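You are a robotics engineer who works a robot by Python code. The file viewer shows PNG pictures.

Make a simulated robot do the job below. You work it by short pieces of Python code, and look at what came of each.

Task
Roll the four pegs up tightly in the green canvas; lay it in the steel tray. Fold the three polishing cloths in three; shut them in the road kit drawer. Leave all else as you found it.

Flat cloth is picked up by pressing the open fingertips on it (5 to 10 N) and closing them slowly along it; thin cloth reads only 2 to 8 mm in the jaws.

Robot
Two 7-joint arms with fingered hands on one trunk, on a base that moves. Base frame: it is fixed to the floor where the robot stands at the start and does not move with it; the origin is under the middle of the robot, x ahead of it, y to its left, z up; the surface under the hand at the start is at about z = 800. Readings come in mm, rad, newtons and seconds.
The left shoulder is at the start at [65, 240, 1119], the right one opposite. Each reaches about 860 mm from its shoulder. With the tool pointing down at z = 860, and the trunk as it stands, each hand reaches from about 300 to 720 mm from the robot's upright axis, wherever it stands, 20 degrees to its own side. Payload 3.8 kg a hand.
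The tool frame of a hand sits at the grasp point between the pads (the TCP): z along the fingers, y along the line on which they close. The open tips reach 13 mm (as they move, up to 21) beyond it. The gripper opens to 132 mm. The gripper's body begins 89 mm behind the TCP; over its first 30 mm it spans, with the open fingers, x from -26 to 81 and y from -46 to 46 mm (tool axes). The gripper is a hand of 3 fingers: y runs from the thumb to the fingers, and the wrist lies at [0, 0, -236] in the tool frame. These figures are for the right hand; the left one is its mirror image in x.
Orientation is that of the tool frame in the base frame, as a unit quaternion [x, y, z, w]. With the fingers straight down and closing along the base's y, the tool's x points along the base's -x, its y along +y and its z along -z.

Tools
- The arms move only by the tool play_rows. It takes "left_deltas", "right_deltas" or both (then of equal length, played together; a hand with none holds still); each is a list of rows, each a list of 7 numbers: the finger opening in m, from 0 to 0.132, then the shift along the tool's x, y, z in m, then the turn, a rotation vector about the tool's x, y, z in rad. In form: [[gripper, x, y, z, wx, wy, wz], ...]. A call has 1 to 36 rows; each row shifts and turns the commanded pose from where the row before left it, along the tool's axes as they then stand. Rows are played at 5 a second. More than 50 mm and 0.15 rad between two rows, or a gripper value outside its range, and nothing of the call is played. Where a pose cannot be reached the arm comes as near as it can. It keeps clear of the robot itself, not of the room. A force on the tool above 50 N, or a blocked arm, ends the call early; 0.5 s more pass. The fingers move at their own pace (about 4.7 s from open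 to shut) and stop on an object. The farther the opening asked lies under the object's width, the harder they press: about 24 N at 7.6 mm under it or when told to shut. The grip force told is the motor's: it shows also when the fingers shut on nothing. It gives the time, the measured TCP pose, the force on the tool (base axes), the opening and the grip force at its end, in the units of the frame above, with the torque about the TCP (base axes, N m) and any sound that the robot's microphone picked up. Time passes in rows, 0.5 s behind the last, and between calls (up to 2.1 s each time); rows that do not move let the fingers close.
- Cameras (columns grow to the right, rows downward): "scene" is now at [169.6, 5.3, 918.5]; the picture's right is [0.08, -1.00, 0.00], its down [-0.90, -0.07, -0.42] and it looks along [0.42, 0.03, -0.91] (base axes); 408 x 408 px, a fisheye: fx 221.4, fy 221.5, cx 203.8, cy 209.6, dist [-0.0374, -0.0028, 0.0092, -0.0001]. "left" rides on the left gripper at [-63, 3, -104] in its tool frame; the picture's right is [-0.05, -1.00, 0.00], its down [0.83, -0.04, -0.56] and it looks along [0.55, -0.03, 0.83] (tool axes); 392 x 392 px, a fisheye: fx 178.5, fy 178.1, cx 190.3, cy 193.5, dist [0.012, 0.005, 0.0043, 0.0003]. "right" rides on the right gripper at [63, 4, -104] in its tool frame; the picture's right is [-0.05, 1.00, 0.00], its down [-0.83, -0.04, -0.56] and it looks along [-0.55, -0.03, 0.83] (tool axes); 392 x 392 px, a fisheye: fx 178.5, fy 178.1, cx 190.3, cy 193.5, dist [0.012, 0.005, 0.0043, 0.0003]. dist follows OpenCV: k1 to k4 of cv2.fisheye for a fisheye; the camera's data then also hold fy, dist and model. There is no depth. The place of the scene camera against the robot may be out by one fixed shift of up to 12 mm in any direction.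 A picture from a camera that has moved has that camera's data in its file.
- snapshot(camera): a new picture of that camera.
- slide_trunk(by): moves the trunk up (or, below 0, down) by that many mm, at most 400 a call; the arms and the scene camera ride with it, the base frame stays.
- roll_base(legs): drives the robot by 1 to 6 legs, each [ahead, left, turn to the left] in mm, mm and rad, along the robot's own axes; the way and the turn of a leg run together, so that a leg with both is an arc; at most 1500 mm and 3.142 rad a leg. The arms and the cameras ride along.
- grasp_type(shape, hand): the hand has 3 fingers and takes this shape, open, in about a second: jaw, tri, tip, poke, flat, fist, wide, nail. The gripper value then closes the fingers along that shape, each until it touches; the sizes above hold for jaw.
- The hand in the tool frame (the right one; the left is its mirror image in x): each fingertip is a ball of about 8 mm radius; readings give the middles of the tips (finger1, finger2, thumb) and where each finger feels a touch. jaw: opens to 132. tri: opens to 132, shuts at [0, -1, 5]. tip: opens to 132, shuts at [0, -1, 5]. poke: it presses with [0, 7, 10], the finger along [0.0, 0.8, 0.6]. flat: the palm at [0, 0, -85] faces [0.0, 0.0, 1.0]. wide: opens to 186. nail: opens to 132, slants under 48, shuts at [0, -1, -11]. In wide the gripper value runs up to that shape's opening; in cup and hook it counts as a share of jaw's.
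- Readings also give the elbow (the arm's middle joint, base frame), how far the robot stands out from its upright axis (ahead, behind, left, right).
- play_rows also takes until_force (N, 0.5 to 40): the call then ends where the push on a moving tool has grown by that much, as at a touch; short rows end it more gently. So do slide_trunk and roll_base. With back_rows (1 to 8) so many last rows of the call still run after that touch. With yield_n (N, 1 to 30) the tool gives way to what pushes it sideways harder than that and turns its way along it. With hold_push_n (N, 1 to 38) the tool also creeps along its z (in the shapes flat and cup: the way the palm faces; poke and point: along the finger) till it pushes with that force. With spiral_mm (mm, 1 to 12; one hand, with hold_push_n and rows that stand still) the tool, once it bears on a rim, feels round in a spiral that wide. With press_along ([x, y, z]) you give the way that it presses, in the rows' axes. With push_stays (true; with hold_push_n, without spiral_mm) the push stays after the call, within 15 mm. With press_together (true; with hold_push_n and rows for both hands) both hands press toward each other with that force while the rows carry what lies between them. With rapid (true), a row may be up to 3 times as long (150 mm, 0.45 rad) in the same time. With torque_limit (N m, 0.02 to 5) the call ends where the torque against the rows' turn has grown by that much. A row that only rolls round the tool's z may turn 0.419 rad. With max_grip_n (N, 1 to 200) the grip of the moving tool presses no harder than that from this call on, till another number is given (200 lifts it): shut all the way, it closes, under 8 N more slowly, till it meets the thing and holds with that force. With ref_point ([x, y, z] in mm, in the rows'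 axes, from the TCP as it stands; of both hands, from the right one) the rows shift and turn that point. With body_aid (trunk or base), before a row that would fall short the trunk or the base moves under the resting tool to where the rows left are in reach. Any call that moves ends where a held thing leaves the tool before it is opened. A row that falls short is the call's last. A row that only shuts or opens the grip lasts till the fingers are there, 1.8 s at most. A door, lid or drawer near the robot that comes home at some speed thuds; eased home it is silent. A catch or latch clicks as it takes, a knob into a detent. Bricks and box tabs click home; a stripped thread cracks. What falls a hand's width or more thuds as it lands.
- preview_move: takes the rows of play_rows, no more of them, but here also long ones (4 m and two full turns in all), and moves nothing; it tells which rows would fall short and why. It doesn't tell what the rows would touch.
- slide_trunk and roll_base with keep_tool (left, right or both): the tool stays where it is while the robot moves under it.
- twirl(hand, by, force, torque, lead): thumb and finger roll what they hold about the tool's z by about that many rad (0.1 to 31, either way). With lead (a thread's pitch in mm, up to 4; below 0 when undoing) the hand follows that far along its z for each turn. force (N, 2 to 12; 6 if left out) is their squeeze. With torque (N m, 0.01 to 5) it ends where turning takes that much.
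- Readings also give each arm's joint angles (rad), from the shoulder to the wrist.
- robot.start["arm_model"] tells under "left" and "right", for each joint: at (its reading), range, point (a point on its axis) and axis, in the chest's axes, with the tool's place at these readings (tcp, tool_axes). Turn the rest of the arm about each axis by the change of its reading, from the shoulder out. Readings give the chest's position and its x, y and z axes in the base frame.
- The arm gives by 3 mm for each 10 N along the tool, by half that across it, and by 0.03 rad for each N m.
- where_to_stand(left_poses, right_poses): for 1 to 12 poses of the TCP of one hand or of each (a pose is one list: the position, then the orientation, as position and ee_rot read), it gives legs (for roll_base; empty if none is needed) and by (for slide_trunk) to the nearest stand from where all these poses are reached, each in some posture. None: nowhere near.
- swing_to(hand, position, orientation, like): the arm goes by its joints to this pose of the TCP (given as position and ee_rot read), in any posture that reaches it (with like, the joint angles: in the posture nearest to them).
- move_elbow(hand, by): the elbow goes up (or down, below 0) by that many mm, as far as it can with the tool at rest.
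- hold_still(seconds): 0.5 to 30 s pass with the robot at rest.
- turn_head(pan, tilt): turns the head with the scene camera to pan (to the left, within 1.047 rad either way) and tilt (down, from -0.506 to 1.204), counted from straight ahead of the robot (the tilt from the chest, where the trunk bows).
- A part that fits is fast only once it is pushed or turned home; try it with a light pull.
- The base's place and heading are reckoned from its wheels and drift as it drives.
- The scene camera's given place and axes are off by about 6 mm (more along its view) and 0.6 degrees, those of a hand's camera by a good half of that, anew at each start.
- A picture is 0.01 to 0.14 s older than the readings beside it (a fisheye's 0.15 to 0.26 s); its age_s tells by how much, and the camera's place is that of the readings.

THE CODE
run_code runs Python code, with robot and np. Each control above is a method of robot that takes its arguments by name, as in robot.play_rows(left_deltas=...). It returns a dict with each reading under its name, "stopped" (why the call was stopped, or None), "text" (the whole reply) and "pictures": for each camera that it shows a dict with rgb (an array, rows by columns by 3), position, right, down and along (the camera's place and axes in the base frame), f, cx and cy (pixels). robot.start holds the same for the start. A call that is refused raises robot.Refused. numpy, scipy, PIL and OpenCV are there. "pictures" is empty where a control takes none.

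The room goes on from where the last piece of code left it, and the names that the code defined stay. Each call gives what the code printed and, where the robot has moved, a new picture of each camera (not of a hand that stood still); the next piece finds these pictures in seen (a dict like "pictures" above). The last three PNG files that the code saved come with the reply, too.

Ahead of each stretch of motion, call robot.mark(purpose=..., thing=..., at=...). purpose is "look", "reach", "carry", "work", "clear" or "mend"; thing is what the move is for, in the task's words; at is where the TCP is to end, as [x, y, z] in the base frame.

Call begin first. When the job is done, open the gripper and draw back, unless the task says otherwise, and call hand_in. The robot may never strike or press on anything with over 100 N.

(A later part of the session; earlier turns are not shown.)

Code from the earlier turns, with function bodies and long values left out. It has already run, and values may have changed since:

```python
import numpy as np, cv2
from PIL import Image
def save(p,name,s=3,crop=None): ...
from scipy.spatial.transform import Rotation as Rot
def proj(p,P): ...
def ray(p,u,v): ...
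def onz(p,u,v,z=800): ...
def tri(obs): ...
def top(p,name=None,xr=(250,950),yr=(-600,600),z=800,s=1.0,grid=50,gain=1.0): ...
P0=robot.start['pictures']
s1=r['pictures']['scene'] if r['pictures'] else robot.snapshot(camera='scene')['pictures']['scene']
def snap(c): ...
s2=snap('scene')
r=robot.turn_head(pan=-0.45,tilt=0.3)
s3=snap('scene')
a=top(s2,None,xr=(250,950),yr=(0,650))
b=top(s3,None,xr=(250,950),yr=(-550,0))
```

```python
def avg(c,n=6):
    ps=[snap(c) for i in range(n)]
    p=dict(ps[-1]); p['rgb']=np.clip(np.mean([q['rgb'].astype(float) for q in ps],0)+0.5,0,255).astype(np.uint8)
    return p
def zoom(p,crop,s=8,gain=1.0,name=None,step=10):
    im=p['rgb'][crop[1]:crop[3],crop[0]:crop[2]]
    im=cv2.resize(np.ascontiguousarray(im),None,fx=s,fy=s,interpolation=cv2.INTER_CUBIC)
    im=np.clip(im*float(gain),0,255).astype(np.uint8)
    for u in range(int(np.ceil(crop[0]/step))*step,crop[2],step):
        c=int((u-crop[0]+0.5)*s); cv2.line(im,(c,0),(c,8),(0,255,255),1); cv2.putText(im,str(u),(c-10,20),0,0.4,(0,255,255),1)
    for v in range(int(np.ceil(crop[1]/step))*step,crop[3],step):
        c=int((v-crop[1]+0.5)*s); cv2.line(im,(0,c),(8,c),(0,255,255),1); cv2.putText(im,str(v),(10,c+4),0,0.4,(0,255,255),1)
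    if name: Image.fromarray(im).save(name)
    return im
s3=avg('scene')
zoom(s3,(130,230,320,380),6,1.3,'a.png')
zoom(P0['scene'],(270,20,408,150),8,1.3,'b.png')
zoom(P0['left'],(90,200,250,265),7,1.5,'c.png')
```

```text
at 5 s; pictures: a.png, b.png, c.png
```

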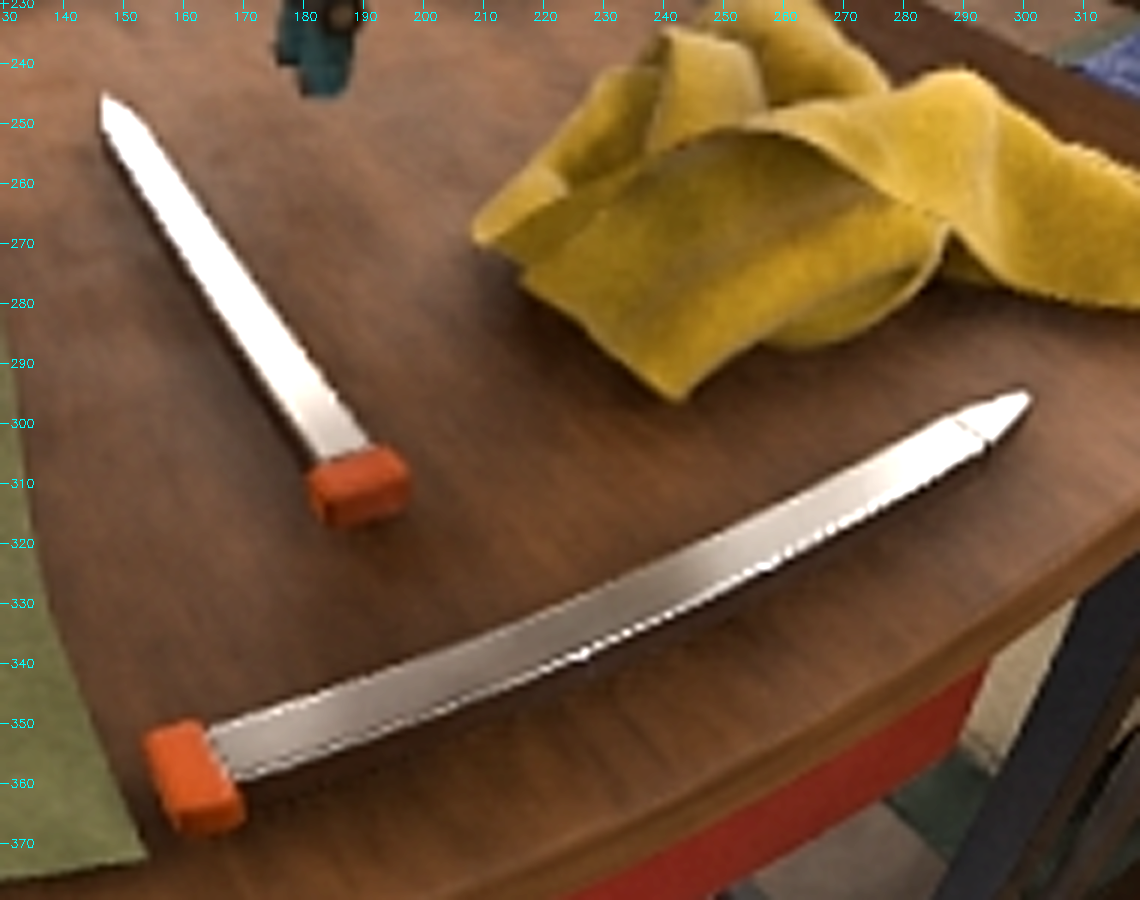

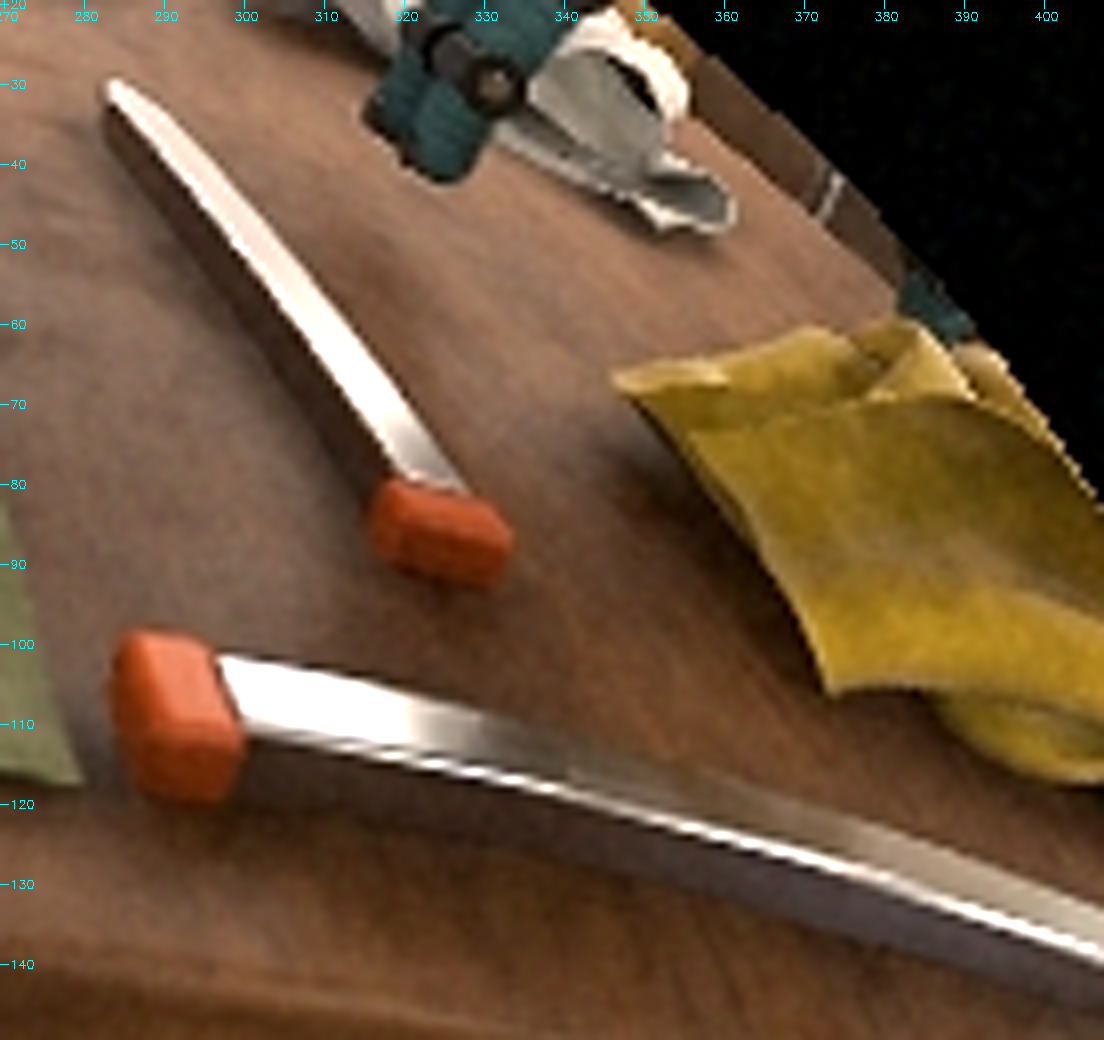

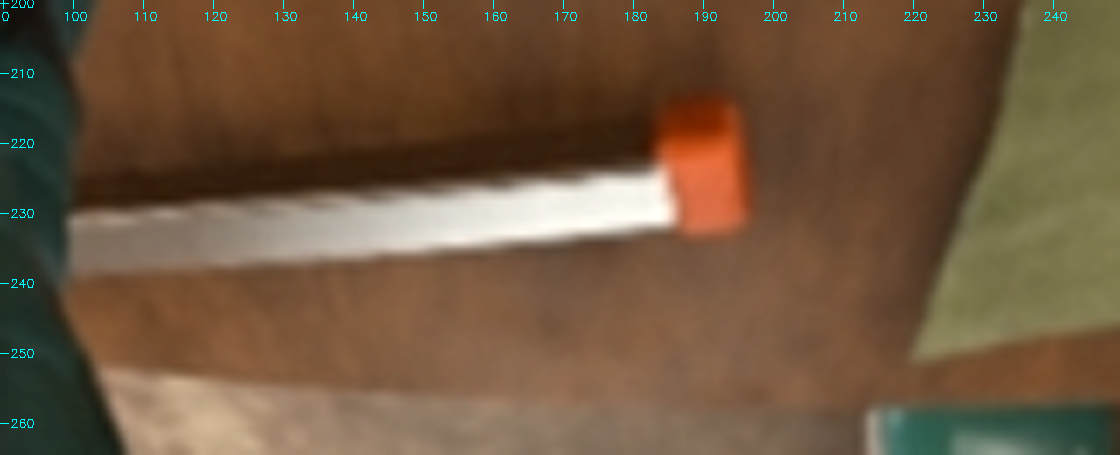

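```python
S0=P0['scene'];L0=P0['left'];R0=P0['right']
np.set_printoptions(precision=1,suppress=True)
print('NL',tri([(S0,24,129),(s1,22,327.3),(L0,220,251),(s2,152,316.3)]))
print('NR',tri([(S0,280,117.5),(s1,257,360.5),(s3,154,372.5)]))
print('FR',tri([(S0,251,21.8),(s1,230.3,227),(R0,339.5,212.3),(s3,118.3,246.3)]))
print('headC',tri([(s2,155,285.5),(L0,190.5,226),(S0,25,106),(s1,21,297.5)]))
print('tipA',tri([(s3,300.5,296),(s1,398.5,306.5)]))
print('tipB',tri([(s3,147,245.3),(s1,261,231.3),(S0,283.5,30)]))
print('headA',tri([(s3,161.5,357),(S0,291,105.5),(s1,268,346)]))
print('headB',tri([(s3,189,308),(S0,324.5,82.5),(s1,300.5,300)]))
for z in (805,810,815):
    print(z,'A',onz(s3,161.5,357,z),onz(s3,300.5,296,z),'B',onz(s3,189,308,z),onz(s3,147,245.3,z),'C',onz(L0,190.5,226,z),onz(L0,100,234,z),onz(s2,155,285.5,z),onz(s2,76,257.5,z))
zoom(s2,(160,180,330,250),7,1.4,'a.png'); zoom(s2,(50,230,190,330),8,1.6,'b.png');zoom(s1,(30,180,180,240),8,1.5,'c.png')
```

```text
NL (array([311.9, 218.8, 804.5]), [5.196688469680703, 4.326798769734302, 1.5362773766512112, 2.3304744092948306])
NR (array([326. , -52.9, 790.7]), [0.6943285435147094, 0.9469253111914475, 0.7559376943855316])
FR (array([628.2, -54.8, 798.7]), [5.139981624207853, 2.2930778685061846, 4.505661596958551, 2.737733411621956])
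headC (array([358.5, 258.2, 806.4]), [3.2133294780077892, 2.4119196139917727, 4.741323211968955, 4.612626223391571])
tipA (array([ 337.3, -260.4,  808.5]), [0.18767077906224508, 0.18767077906215238])
tipB (array([ 609.5, -115.1,  799.5]), [1.653241395313824, 1.6703845057624866, 3.275167777660979])
headA (array([340.2, -65.9, 796.4]), [1.1422616804619043, 1.596156040976978, 1.2264875254333683])
headB (array([ 400.8, -122.7,  801.1]), [1.1756095594418514, 1.6796185938057335, 0.664248222289514])
805 A [334.8 -66.2 805. ] [ 340.1 -264.5  805. ] B [ 396.5 -122.3  805. ] [ 596.7 -114.5  805. ] C [353.9 258.4 805. ] [327.5 374.  805. ] [362.5 264.2 805. ] [316.4 441.9 805. ]
810 A [331.3 -65.7 810. ] [ 336.5 -258.9  810. ] B [ 391.5 -120.4  810. ] [ 586.5 -112.8  810. ] C [358.7 258.6 810. ] [333.3 370.1 810. ] [358.1 259.  810. ] [313.2 432.1 810. ]
815 A [327.8 -65.2 815. ] [ 332.9 -253.3  815. ] B [ 386.4 -118.5  815. ] [ 576.2 -111.1  815. ] C [363.5 258.8 815. ] [339.  366.3 815. ] [353.7 253.8 815. ] [310.  422.3 815. ]
at 5 s; pictures: a.png, b.png, c.png
```

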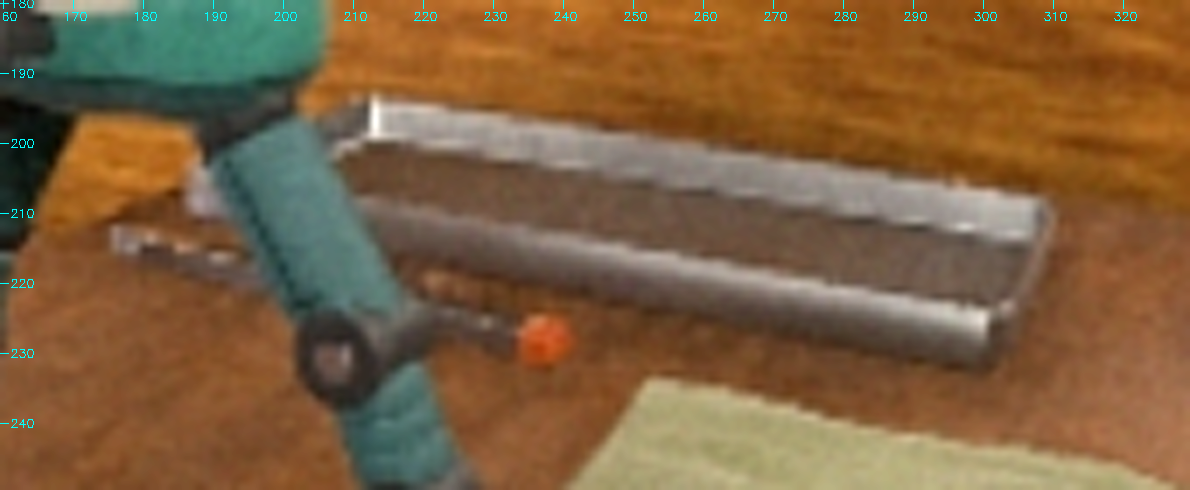

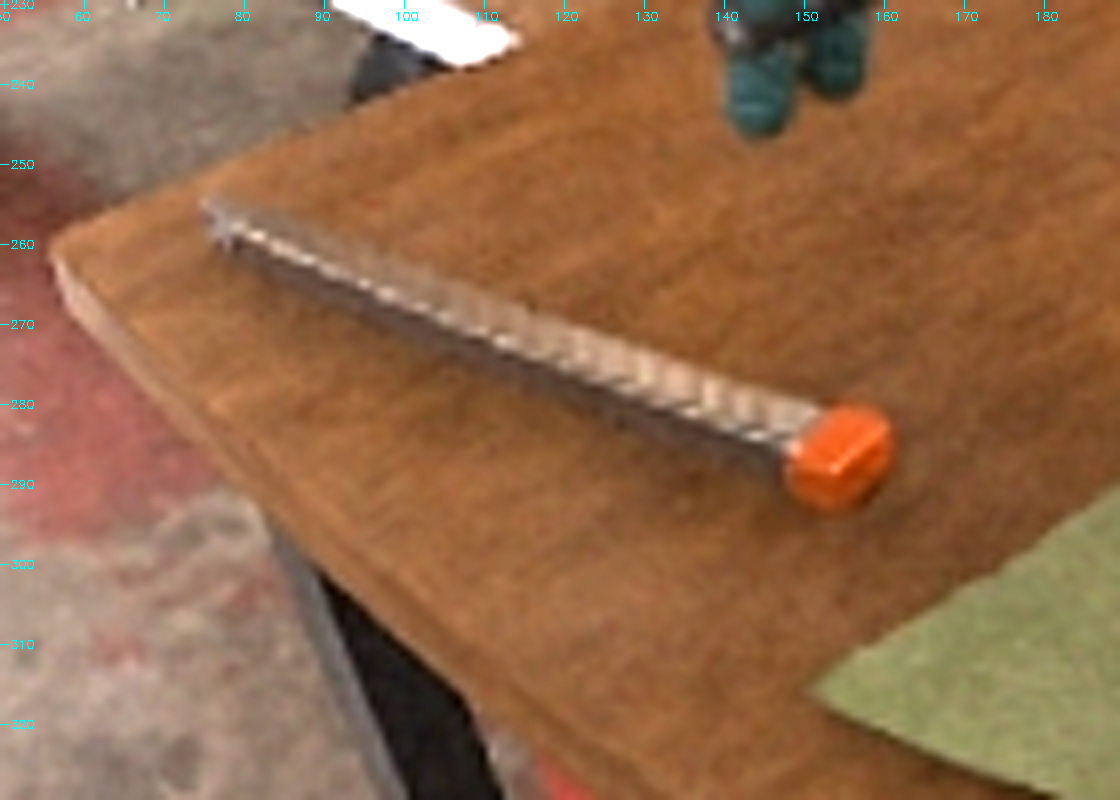

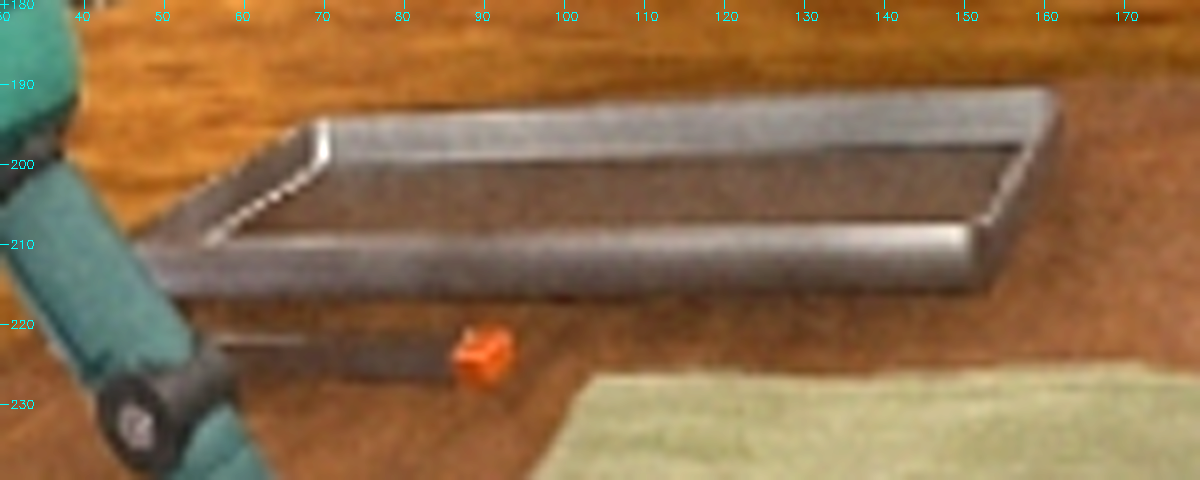

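```python
from scipy.spatial.transform import Slerp
from scipy.interpolate import PchipInterpolator
ST={'r':r}
def upd(r):
    ST['r']=r; return r
def pose(h):
    r=ST['r']; return np.array(r[h+'_position'],float),Rot.from_quat(r[h+'_ee_rot'])
RD=Rot.from_quat([0,1,0,0])
def ori(yaw=0,pitch=0,roll=0):
    # down-pointing hand, turned by yaw about base z, then roll about base x, then pitch about base y (deg). pitch>0: wrist goes to +x
    return Rot.from_euler('y',pitch,degrees=True)*Rot.from_euler('x',roll,degrees=True)*Rot.from_euler('z',yaw,degrees=True)*RD
GW={'left':0.132,'right':0.132}
def deltas(p0,R0,seq):
    rows=[];p=np.array(p0,float);R=R0
    for (q,Q,g) in seq:
        d=R.inv().apply(np.array(q,float)-p)/1000; w=(R.inv()*Q).as_rotvec()
        rows.append([float(g)]+[float(x) for x in d]+[float(x) for x in w]); p=np.array(q,float);R=Q
    return rows
def prev(**kw):
    a={}
    for h,seq in kw.items():
        a[h+'_deltas']=deltas(*pose(h),[(q,Q,0.05) for q,Q in seq])
    return robot.preview_move(**a)
for x in (380,450,520,590):
    L=[([x,160,860],ori(90))]+[([x,160,820],ori(90,t)) for t in (0,-15,-30,-45,-30,0,15,30,45)]
    R=[([x,6,860],ori(90))]+[([x,6,820],ori(90,t)) for t in (0,-15,-30,-45,-30,0,15,30,45)]
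    print(x,prev(left=L,right=R)['text'])
```

```text
380 left hand would fall short: row 4, 5, 6 (row 4: joint 4 at its end (1 is at the shoulder); short by 0.0 mm and 0.105 rad; another posture of the arm reaches the last pose; with body_aid the robot looks for a place from which the rows are in reach)
right hand would fall short: row 5 (row 5: the arm would meet the robot's body; short by 0.0 mm and 0.122 rad; another posture of the arm reaches the last pose; with body_aid the robot looks for a place from which the rows are in reach)
left fingertips at the last pose, as now bent (base frame): [[324.0, 172.0, 869.0], [324.0, 148.0, 869.0], [430.0, 160.0, 764.0]]
right fingertips at the last pose, as now bent (base frame): [[324.0, -6.0, 869.0], [324.0, 18.0, 869.0], [430.0, 6.0, 764.0]]
450 every row is in reach
left fingertips at the last pose, as now bent (base frame): [[394.0, 172.0, 869.0], [394.0, 148.0, 869.0], [500.0, 160.0, 764.0]]
right fingertips at the last pose, as now bent (base frame): [[394.0, -6.0, 869.0], [394.0, 18.0, 869.0], [500.0, 6.0, 764.0]]
520 left hand would fall short: row 10 (row 10: joint 6 at its end (1 is at the shoulder); short by 1.0 mm and 0.07 rad; the last pose is in reach with the trunk moved by -50.0 mm; with body_aid the robot looks for a place from which the rows are in reach)
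right hand would fall short: row 10 (row 10: the arm is stretched; short by 2.0 mm and 0.279 rad; no clear posture reaches the last pose from here; it does with the base 100.0 mm ahead and 0.0 to the left and the trunk moved by -150.0; it does with the tool turned by [0.0, -0.524, 0.0] rad about the base axes; with body_aid the robot looks for a place from which the rows are in reach)
left fingertips at the last pose, as now bent (base frame): [[464.0, 172.0, 868.0], [464.0, 148.0, 868.0], [570.0, 160.0, 764.0]]
right fingertips at the last pose, as now bent (base frame): [[464.0, -6.0, 869.0], [464.0, 18.0, 869.0], [570.0, 6.0, 764.0]]
590 left hand would fall short: row 9, 10 (row 9: the arm is stretched; short by 0.0 mm and 0.122 rad; no clear posture reaches the last pose from here; it does with the base 100.0 mm ahead and 0.0 to the left and the trunk moved by -150.0; with body_aid the robot looks for a place from which the rows are in reach)
right hand would fall short: row 9, 10 (row 9: the arm is stretched; short by 3.0 mm and 0.314 rad; no clear posture reaches the last pose from here; it does with the base 200.0 mm ahead and 0.0 to the left; with body_aid the robot looks for a place from which the rows are in reach)
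left fingertips at the last pose, as now bent (base frame): [[534.0, 172.0, 868.0], [534.0, 148.0, 868.0], [640.0, 160.0, 764.0]]
right fingertips at the last pose, as now bent (base frame): [[534.0, -6.0, 869.0], [534.0, 18.0, 869.0], [640.0, 6.0, 764.0]]
at 5 s; pictures: scene
```

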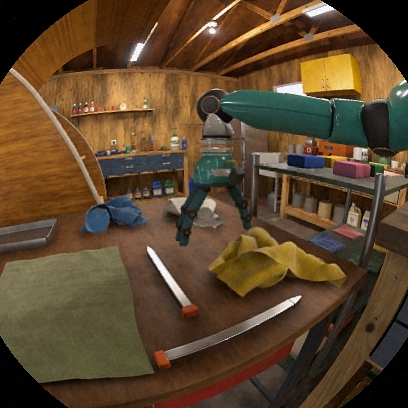

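```python
CMD={}
def seq_for(h,wps,v,w,n=None,ease=True,start=None):
    p0,R0_=start if start is not None else pose(h)
    ps=[p0];Rs=[R0_];gs=[GW[h]]
    for wp in wps:
        ps.append(np.array(wp[0],float) if wp[0] is not None else ps[-1]); Rs.append(wp[1] if len(wp)>1 and wp[1] is not None else Rs[-1]); gs.append(wp[2]/1000 if len(wp)>2 and wp[2] is not None else gs[-1])
    s=[0]
    for i in range(1,len(ps)):
        vi=wps[i-1][3] if len(wps[i-1])>3 else v
        s.append(s[-1]+max(np.linalg.norm(ps[i]-ps[i-1])/(vi/5),(Rs[i-1].inv()*Rs[i]).magnitude()/(w/5),0.3))
    s=np.array(s); need=int(np.ceil(s[-1]+(2 if ease else 0)))
    if n is None: return need
    t=np.arange(1,n+1)/n
    if ease and n>=4:
        a=min(2.0/n,0.4); vm=1/(1-a)
        u=np.where(t<a,vm*t*t/(2*a),np.where(t>1-a,1-vm*(1-t)**2/(2*a),vm*(t-a/2)))
    else: u=t
    u=np.clip(u*s[-1],0,s[-1])
    P=PchipInterpolator(s,np.array(ps))(u); Q=Slerp(s,Rot.concatenate(Rs))(u)
    G=[gs[min(max(np.searchsorted(s,x-1e-9),1),len(gs)-1)] for x in u]
    return [(P[i],Q[i],G[i]) for i in range(n)]
def brief(r,hs=('left','right')):
    for h in hs:
        R=Rot.from_quat(r[h+'_ee_rot'])
        print(h,'p',np.array(r[h+'_position']),'z',np.round(R.apply([0,0,1]),2).tolist(),'y',np.round(R.apply([0,1,0]),2).tolist(),'F',r[h+'_force'],'w',r[h+'_width'],'g',r[h+'_grip_force'],'q',np.round(r[h+'_joint angles'],2).tolist())
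    known=('time_s','left_','right_','trunk','robot x','stands','chest','head pan')
    ex=[l for l in r['text'].split('\n') if not l.startswith(known) or 'touch' in l or 'mean' in l]
    print('t',r.get('time_s'),'stopped',r['stopped'],ex)
def go(left=None,right=None,v=170,w=0.62,n=None,hold=0,ease=True,check=True,dry=False,quiet=False,start=None,**kw):
    W={h:x for h,x in (('left',left),('right',right)) if x}
    st=start or {}
    if n is None: n=max(seq_for(h,x,v,w,None,ease,st.get(h)) for h,x in W.items())
    S={h:seq_for(h,x,v,w,n,ease,st.get(h)) for h,x in W.items()}
    for h in S: S[h]+= [S[h][-1]]*hold
    rows={h:deltas(*(st.get(h) or pose(h)),S[h]) for h in S}
    N=n+hold
    if check or dry:
        if N<=36: t=robot.preview_move(**{h+'_deltas':rows[h] for h in rows})['text']
        else:
            k=int(np.ceil(N/36)); idx=list(range(k-1,N,k)); idx=idx if idx[-1]==N-1 else idx+[N-1]
            t=robot.preview_move(**{h+'_deltas':deltas(*pose(h),[S[h][i] for i in idx[-36:]]) for h in rows})['text']
        if 'every row is in reach' not in t or dry:
            print('PREVIEW n=%d:'%N,'\n'.join(l for l in t.split('\n') if 'fingertips at' not in l))
            if dry: return None
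            raise RuntimeError('not in reach')
    for i in range(0,N,36):
        r=upd(robot.play_rows(**{h+'_deltas':rows[h][i:i+36] for h in rows},**kw))
        if r['stopped']: break
    for h in S: GW[h]=S[h][-1][2]; CMD[h]=(S[h][-1][0],S[h][-1][1])
    if not quiet: brief(r,tuple(W))
    return r
def tips(h):
    p,R=pose(h); return p+R.apply(np.array(ST['r'][h+'_fingertips']))
robot.mark(purpose='reach',thing='the first two pegs',at=[494,-118,850])
r=go(left=[([400,300,875],ori(45),40),([337,352,850],ori(103.5),40)],right=[([540,-220,878],None,40),([510,-150,875],ori(1),40),([494,-118,850],ori(2),40)],hold=2)
print(r['left_fingertips'],r['right_fingertips'])
L=avg('left',3);R=avg('right',3)
a=top(L,None,xr=(250,450),yr=(220,500),z=808,s=3,grid=20,gain=1.5);b=top(R,None,xr=(350,650),yr=(-220,-20),z=808,s=3,grid=20)
Image.fromarray(a).save('a.png');Image.fromarray(b).save('b.png')
```

```text
left p [336.7 351.8 849.3] z [-0.0, 0.0, -1.0] y [-0.97, -0.24, -0.0] F [0.3, 0.1, -0.2] w 39.2 g 0.1 q [0.64, 1.75, -0.46, 2.32, -1.58, 1.31, 1.12]
right p [ 494.  -118.   850.2] z [-0.0, -0.0, -1.0] y [-0.04, 1.0, -0.0] F [0.2, 0.0, 0.0] w 39.2 g 0.0 q [1.44, 0.81, -0.91, 1.75, 1.31, -1.76, -0.45]
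t 8.5 stopped None ['left_mean force: [0.06, 0.2, -0.16]', 'right_mean force: [0.15, -0.04, 0.0]', "left joints allow a turn about the tool's z of: [4.014, -1.745]", "right joints allow a turn about the tool's z of: [3.491, -2.443]"]
[[-11.8, 28.6, 4.9], [12.3, 28.4, 5.1], [-0.1, -28.7, 3.5]] [[13.1, 27.6, 5.3], [-12.4, 27.8, 5.1], [-0.2, -28.7, 4.5]]
at 9 s; pictures: scene, right, left, a.png, b.png
```

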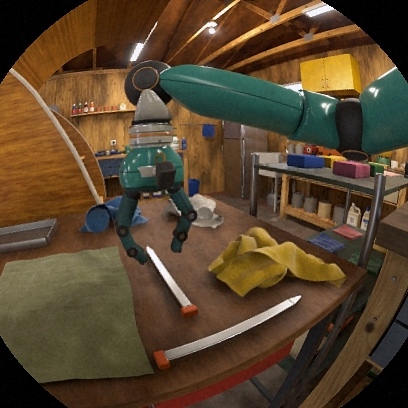

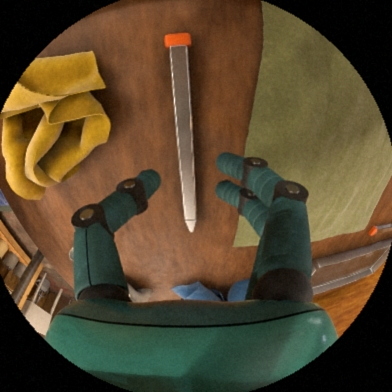

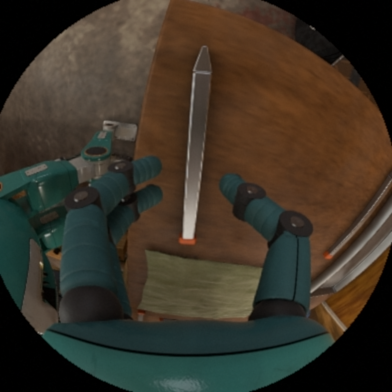

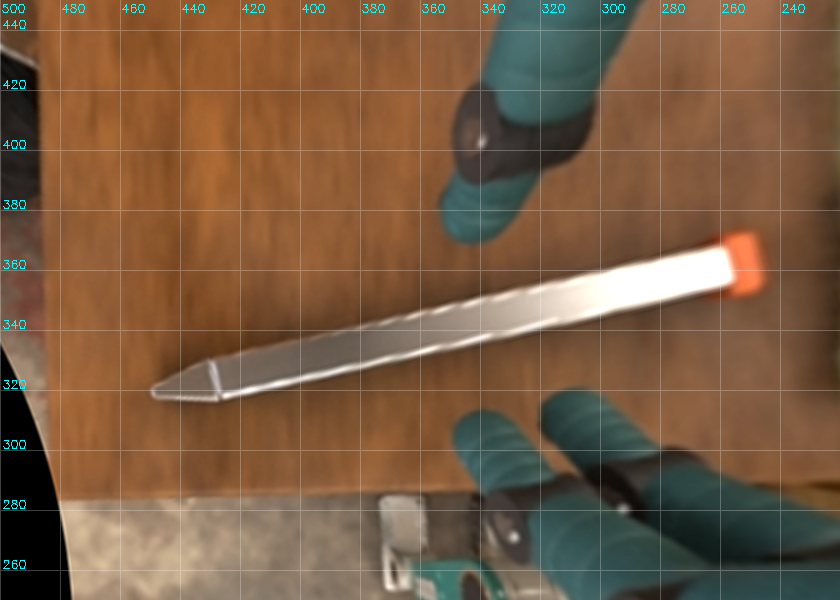

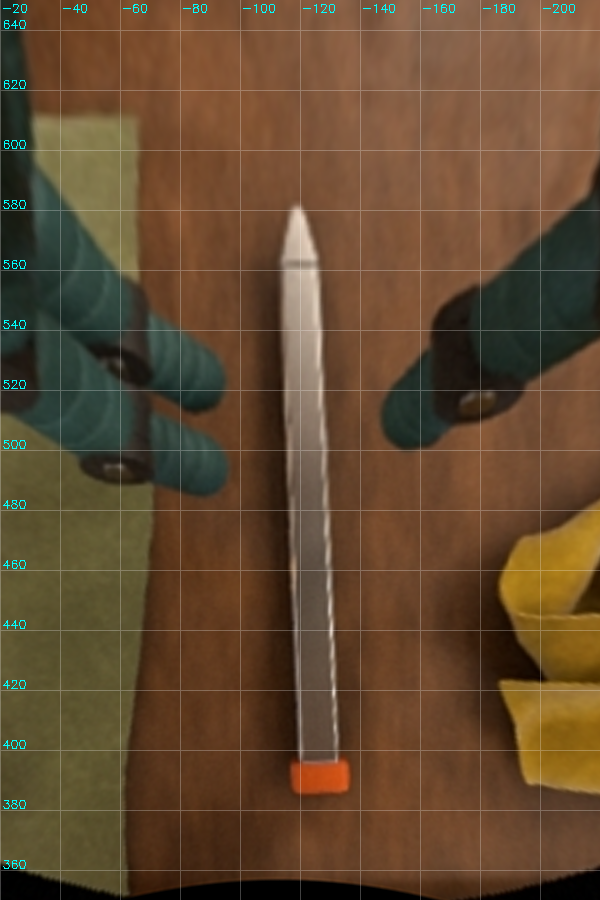

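```python
robot.mark(purpose='reach',thing='the first two pegs',at=[486,-122.5,812])
r=go(left=[([342,346,820],ori(102.1),40)],right=[([486,-122.5,820],ori(2.2),40)],v=90,quiet=True)
def still(h,n,g=None): return [[GW[h] if g is None else g/1000,0,0,0,0,0,0]]*n
def press(hs,f,n=5,g=None,**kw):
    if g is not None:
        for h in hs: GW[h]=g/1000
    r=upd(robot.play_rows(**{h+'_deltas':still(h,n) for h in hs},**({'hold_push_n':f} if f else {}),**kw)); brief(r,hs); return r
r=press(('left','right'),2,6)
print(tips('left'),tips('right'))
print(r['text'])
L1=avg('left',2);R1=avg('right',2)
a=top(L1,None,xr=(250,450),yr=(220,500),z=808,s=3,grid=20,gain=1.5);b=top(R1,None,xr=(350,650),yr=(-220,-20),z=808,s=3,grid=20)
Image.fromarray(a).save('a.png');Image.fromarray(b).save('b.png')
```

```text
left p [342.2 346.1 817.9] z [-0.0, 0.0, -1.0] y [-0.98, -0.21, 0.0] F [0.2, 0.3, 2.4] w 39.5 g 0.1 q [0.65, 1.64, -0.52, 2.29, -1.7, 1.35, 1.12]
right p [ 486.4 -123.   815.4] z [0.0, 0.01, -1.0] y [-0.04, 1.0, 0.01] F [0.1, -0.3, 0.1] w 39.2 g 0.1 q [1.37, 0.82, -0.93, 1.77, 1.26, -1.7, -0.46]
t 11.3 stopped None ['left_mean force: [0.16, 0.19, 0.86]', 'left_touch: [[-14.8, 27.4, 14.2], -, [-3.4, -31.4, 13.9]]', 'right_mean force: [0.06, -0.11, 0.17]', "left joints allow a turn about the tool's z of: [4.014, -1.92]", "right joints allow a turn about the tool's z of: [3.491, -2.618]"]
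[[311.7 351.6 813.1]
 [317.  328.1 812.8]
 [370.2 352.3 814.3]] [[ 472.3  -95.9  810.2]
 [ 497.8  -94.7  810.5]
 [ 487.7 -151.6  810.7]]
time_s: 11.3
left_position: [342.2, 346.1, 817.9]
left_ee_rot: [0.778, -0.628, -0.002, 0.0]
left_force: [0.2, 0.3, 2.4]
left_mean force: [0.16, 0.19, 0.86]
left_moment: [0.0, 0.04, 0.0]
left_width: 39.5
left_grip_force: 0.1
left_shape: jaw
left_fingertips: [[-11.8, 28.6, 4.9], [12.3, 28.4, 5.1], [-0.1, -28.7, 3.5]]
left_touch: [[-14.8, 27.4, 14.2], -, [-3.4, -31.4, 13.9]]
left_joint angles: [0.651, 1.637, -0.515, 2.293, -1.7, 1.347, 1.115]
left_elbow: [140.9, 554.1, 1125.1]
right_position: [486.4, -123.0, 815.4]
right_ee_rot: [-0.019, 1.0, 0.003, 0.002]
right_force: [0.1, -0.3, 0.1]
right_mean force: [0.06, -0.11, 0.17]
right_moment: [0.04, 0.02, 0.0]
right_width: 39.2
right_grip_force: 0.1
right_shape: jaw
right_fingertips: [[13.1, 27.6, 5.3], [-12.4, 27.8, 5.1], [-0.2, -28.7, 4.5]]
right_joint angles: [1.367, 0.815, -0.934, 1.772, 1.258, -1.703, -0.459]
right_elbow: [339.1, -383.0, 1019.9]
left joints allow a turn about the tool's z of: [4.014, -1.92]
right joints allow a turn about the tool's z of: [3.491, -2.618]
trunk travel left (down, up): [-420.0, 62.0]
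robot x, y, heading: [-0.7, 0.2, -0.001]
stands out: [530.0, 280.0, 620.0, 450.0]
chest position: [25.5, -0.1, 1122.2]
chest axes: [[0.9342, 0.0, -0.3567], [0.0, 1.0, 0.0001], [0.3567, -0.0001, 0.9342]]
head pan, tilt: [-0.452, 0.3]
at 11 s; pictures: scene, right, left, a.png, b.png
```

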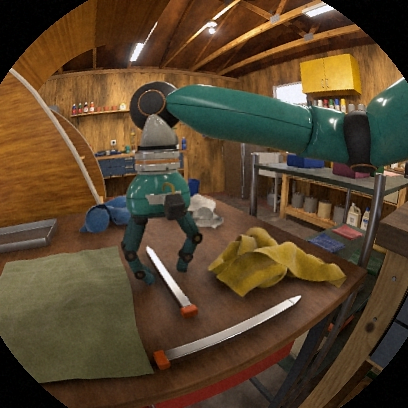

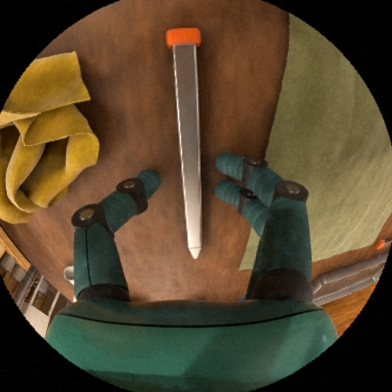

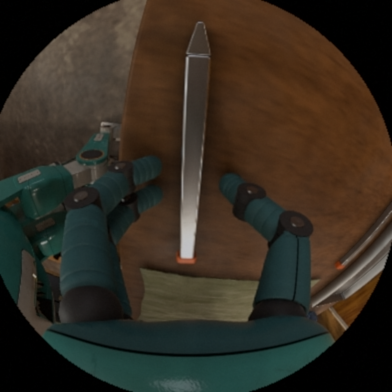

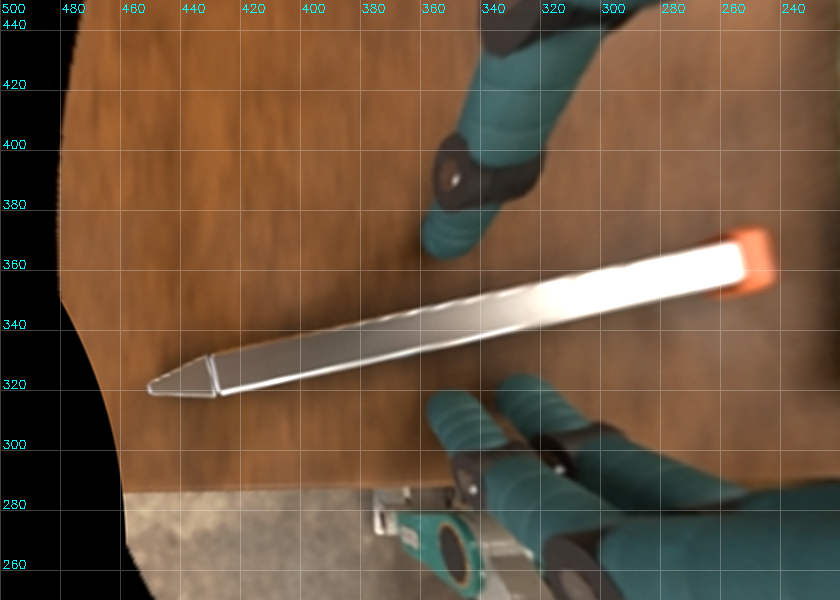

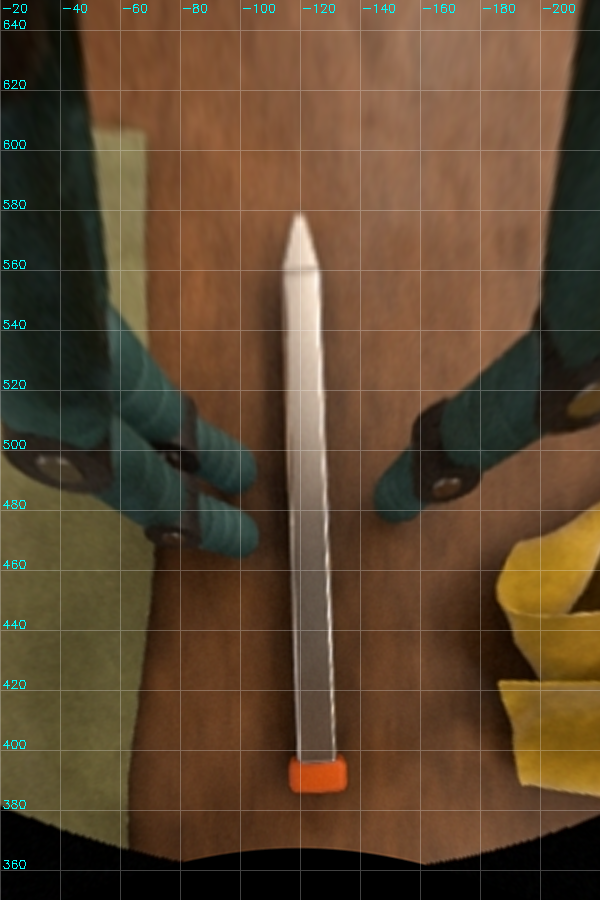

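```python
r=press(('right',),2,8)
if 'right_touch' not in r['text']: r=press(('right',),2,6)
print(tips('right'))
r=press(('left','right'),None,7,g=0,max_grip_n=14)
print(r['left_fingertips'],r['right_fingertips'])
```

```text
right p [ 486.4 -122.7  815. ] z [0.0, 0.01, -1.0] y [-0.04, 1.0, 0.01] F [0.5, -0.2, 3.2] w 39.5 g 0.0 q [1.36, 0.82, -0.93, 1.77, 1.26, -1.7, -0.46]
t 13.4 stopped None ['left_mean force: [0.47, 0.35, 2.52]', 'left_touch: [[-13.6, 27.4, 15.5], -, -]', 'right_mean force: [0.1, -0.21, 1.97]', 'right_touch: [-, -, [-0.7, -32.2, 14.4]]', "right joints allow a turn about the tool's z of: [3.491, -2.618]"]
[[ 472.3  -95.6  809.8]
 [ 497.8  -94.4  810.1]
 [ 487.7 -151.3  810.3]]
left p [342.  345.9 817.8] z [-0.0, 0.0, -1.0] y [-0.98, -0.21, 0.0] F [0.0, -0.1, 2.0] w 9.8 g 13.4 q [0.65, 1.64, -0.52, 2.29, -1.7, 1.35, 1.12]
right p [ 486.4 -123.   815. ] z [0.0, 0.0, -1.0] y [-0.04, 1.0, 0.0] F [0.5, -1.2, 2.5] w 9.5 g 14.1 q [1.37, 0.82, -0.94, 1.77, 1.26, -1.7, -0.46]
t 16.4 stopped None ['left_mean force: [0.33, 0.12, 2.71]', 'left_touch: [[-12.5, 7.8, 6.4], [12.0, 7.5, 5.0], [-0.8, -7.0, 4.6]]', 'right_mean force: [0.24, -1.19, 2.98]', 'right_touch: [[11.6, 6.5, 5.7], [-10.3, 6.1, 5.5], [0.3, -10.2, 5.8]]', "left joints allow a turn about the tool's z of: [4.014, -1.92]", "right joints allow a turn about the tool's z of: [3.491, -2.618]"]
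[[-12.0, 13.3, 5.0], [12.0, 13.7, 4.9], [-0.6, -13.4, 3.6]] [[12.2, 11.7, 5.3], [-12.2, 11.5, 5.4], [-0.4, -14.1, 4.0]]
at 16 s; pictures: scene, right, left
```

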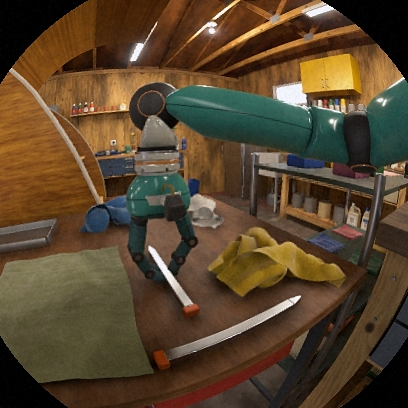

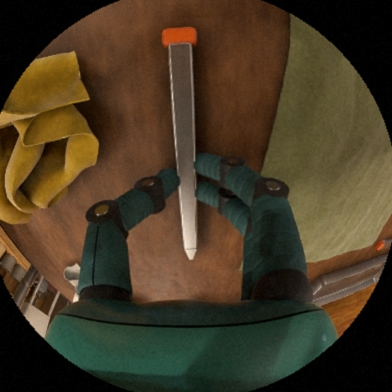

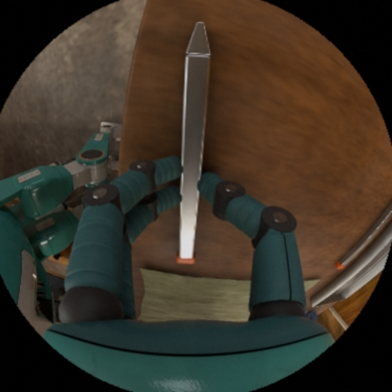

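```python
def toolcam(h):
    sx=1 if h=='right' else -1
    p=dict(P0[h]); t,Rr=np.array(robot.start[h+'_position']),Rot.from_quat(robot.start[h+'_ee_rot'])
    p['position']=Rr.inv().apply(p['position']-t)
    for k in('right','down','along'): p[k]=Rr.inv().apply(p[k])
    return p
TC={h:toolcam(h) for h in('left','right')}
def onx(p,u,v,x):
    d=ray(p,u,v); return p['position']+d*(x-p['position'][0])/d[0]
c=TC['right']
print('shut thumb',onx(c,94,213,11),onx(c,148,184,10),'finger',onx(c,275,186,23),onx(c,232,160,22))
print('39 thumb',onx(c,86,214,11),onx(c,129,185,10),'finger',onx(c,292,187,23),onx(c,256,161,22))
print('132 thumb',onx(c,78,219,11),onx(c,85,189,10),'finger',onx(c,309,193,23),onx(c,297,166,22))
robot.mark(purpose='carry',thing='the first two pegs onto the canvas',at=[546,75,822])
robot.turn_head(pan=0.15,tilt=0.3)
r=go(right=[([487,-122,850],ori(2)),([520,-30,868],ori(-45)),([546,75,840],ori(-90))],left=[([342,346,850],ori(102)),([440,330,870],ori(95)),([520,310,870],ori(90))],hold=2)
R=avg('right',2);L=avg('left',2);S=avg('scene',2)
top(R,'a.png',xr=(400,700),yr=(-100,260),z=803,s=3,grid=20);top(L,'b.png',xr=(400,760),yr=(100,500),z=806,s=2.5,grid=20,gain=1.4);save(S,'c.png')
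```

```text
shut thumb [ 11.  -48.8 -39.4] [ 10.  -25.  -11.4] finger [ 23.   38.6 -40.3] [22.  25.3 -8.9]
39 thumb [ 11.  -53.6 -40.2] [ 10.  -37.4 -11.3] finger [ 23.   46.8 -41.6] [ 22.   39.3 -10.8]
132 thumb [ 11.  -56.8 -44.3] [ 10.  -70.  -12.8] finger [ 23.   53.2 -47. ] [ 22.   63.6 -17.7]
left p [520.4 309.9 870. ] z [0.01, -0.01, -1.0] y [-1.0, 0.0, -0.01] F [0.0, 0.2, -0.5] w 9.8 g 14.2 q [1.22, 1.17, -0.67, 1.68, -1.76, 1.73, 0.7]
right p [546.3  75.7 839.5] z [0.0, -0.0, -1.0] y [1.0, 0.0, 0.0] F [0.1, 0.1, -0.6] w 9.5 g 13.8 q [1.67, 0.2, -0.94, 1.01, 1.12, -1.71, 1.05]
t 21.5 stopped None ['left_mean force: [0.06, 0.21, -0.62]', 'left_touch: [[-11.7, 7.2, 5.4], [12.5, 6.5, 5.0], [0.0, -6.9, 4.4]]', 'right_mean force: [0.09, -0.07, -0.59]', 'right_touch: [[11.5, 5.8, 4.3], [-11.6, 6.6, 5.4], [0.1, -7.6, 4.4]]', "left joints allow a turn about the tool's z of: [3.665, -2.269]", "right joints allow a turn about the tool's z of: [2.094, -4.014]"]
at 22 s; pictures: scene, right, left, a.png, b.png, c.png
```

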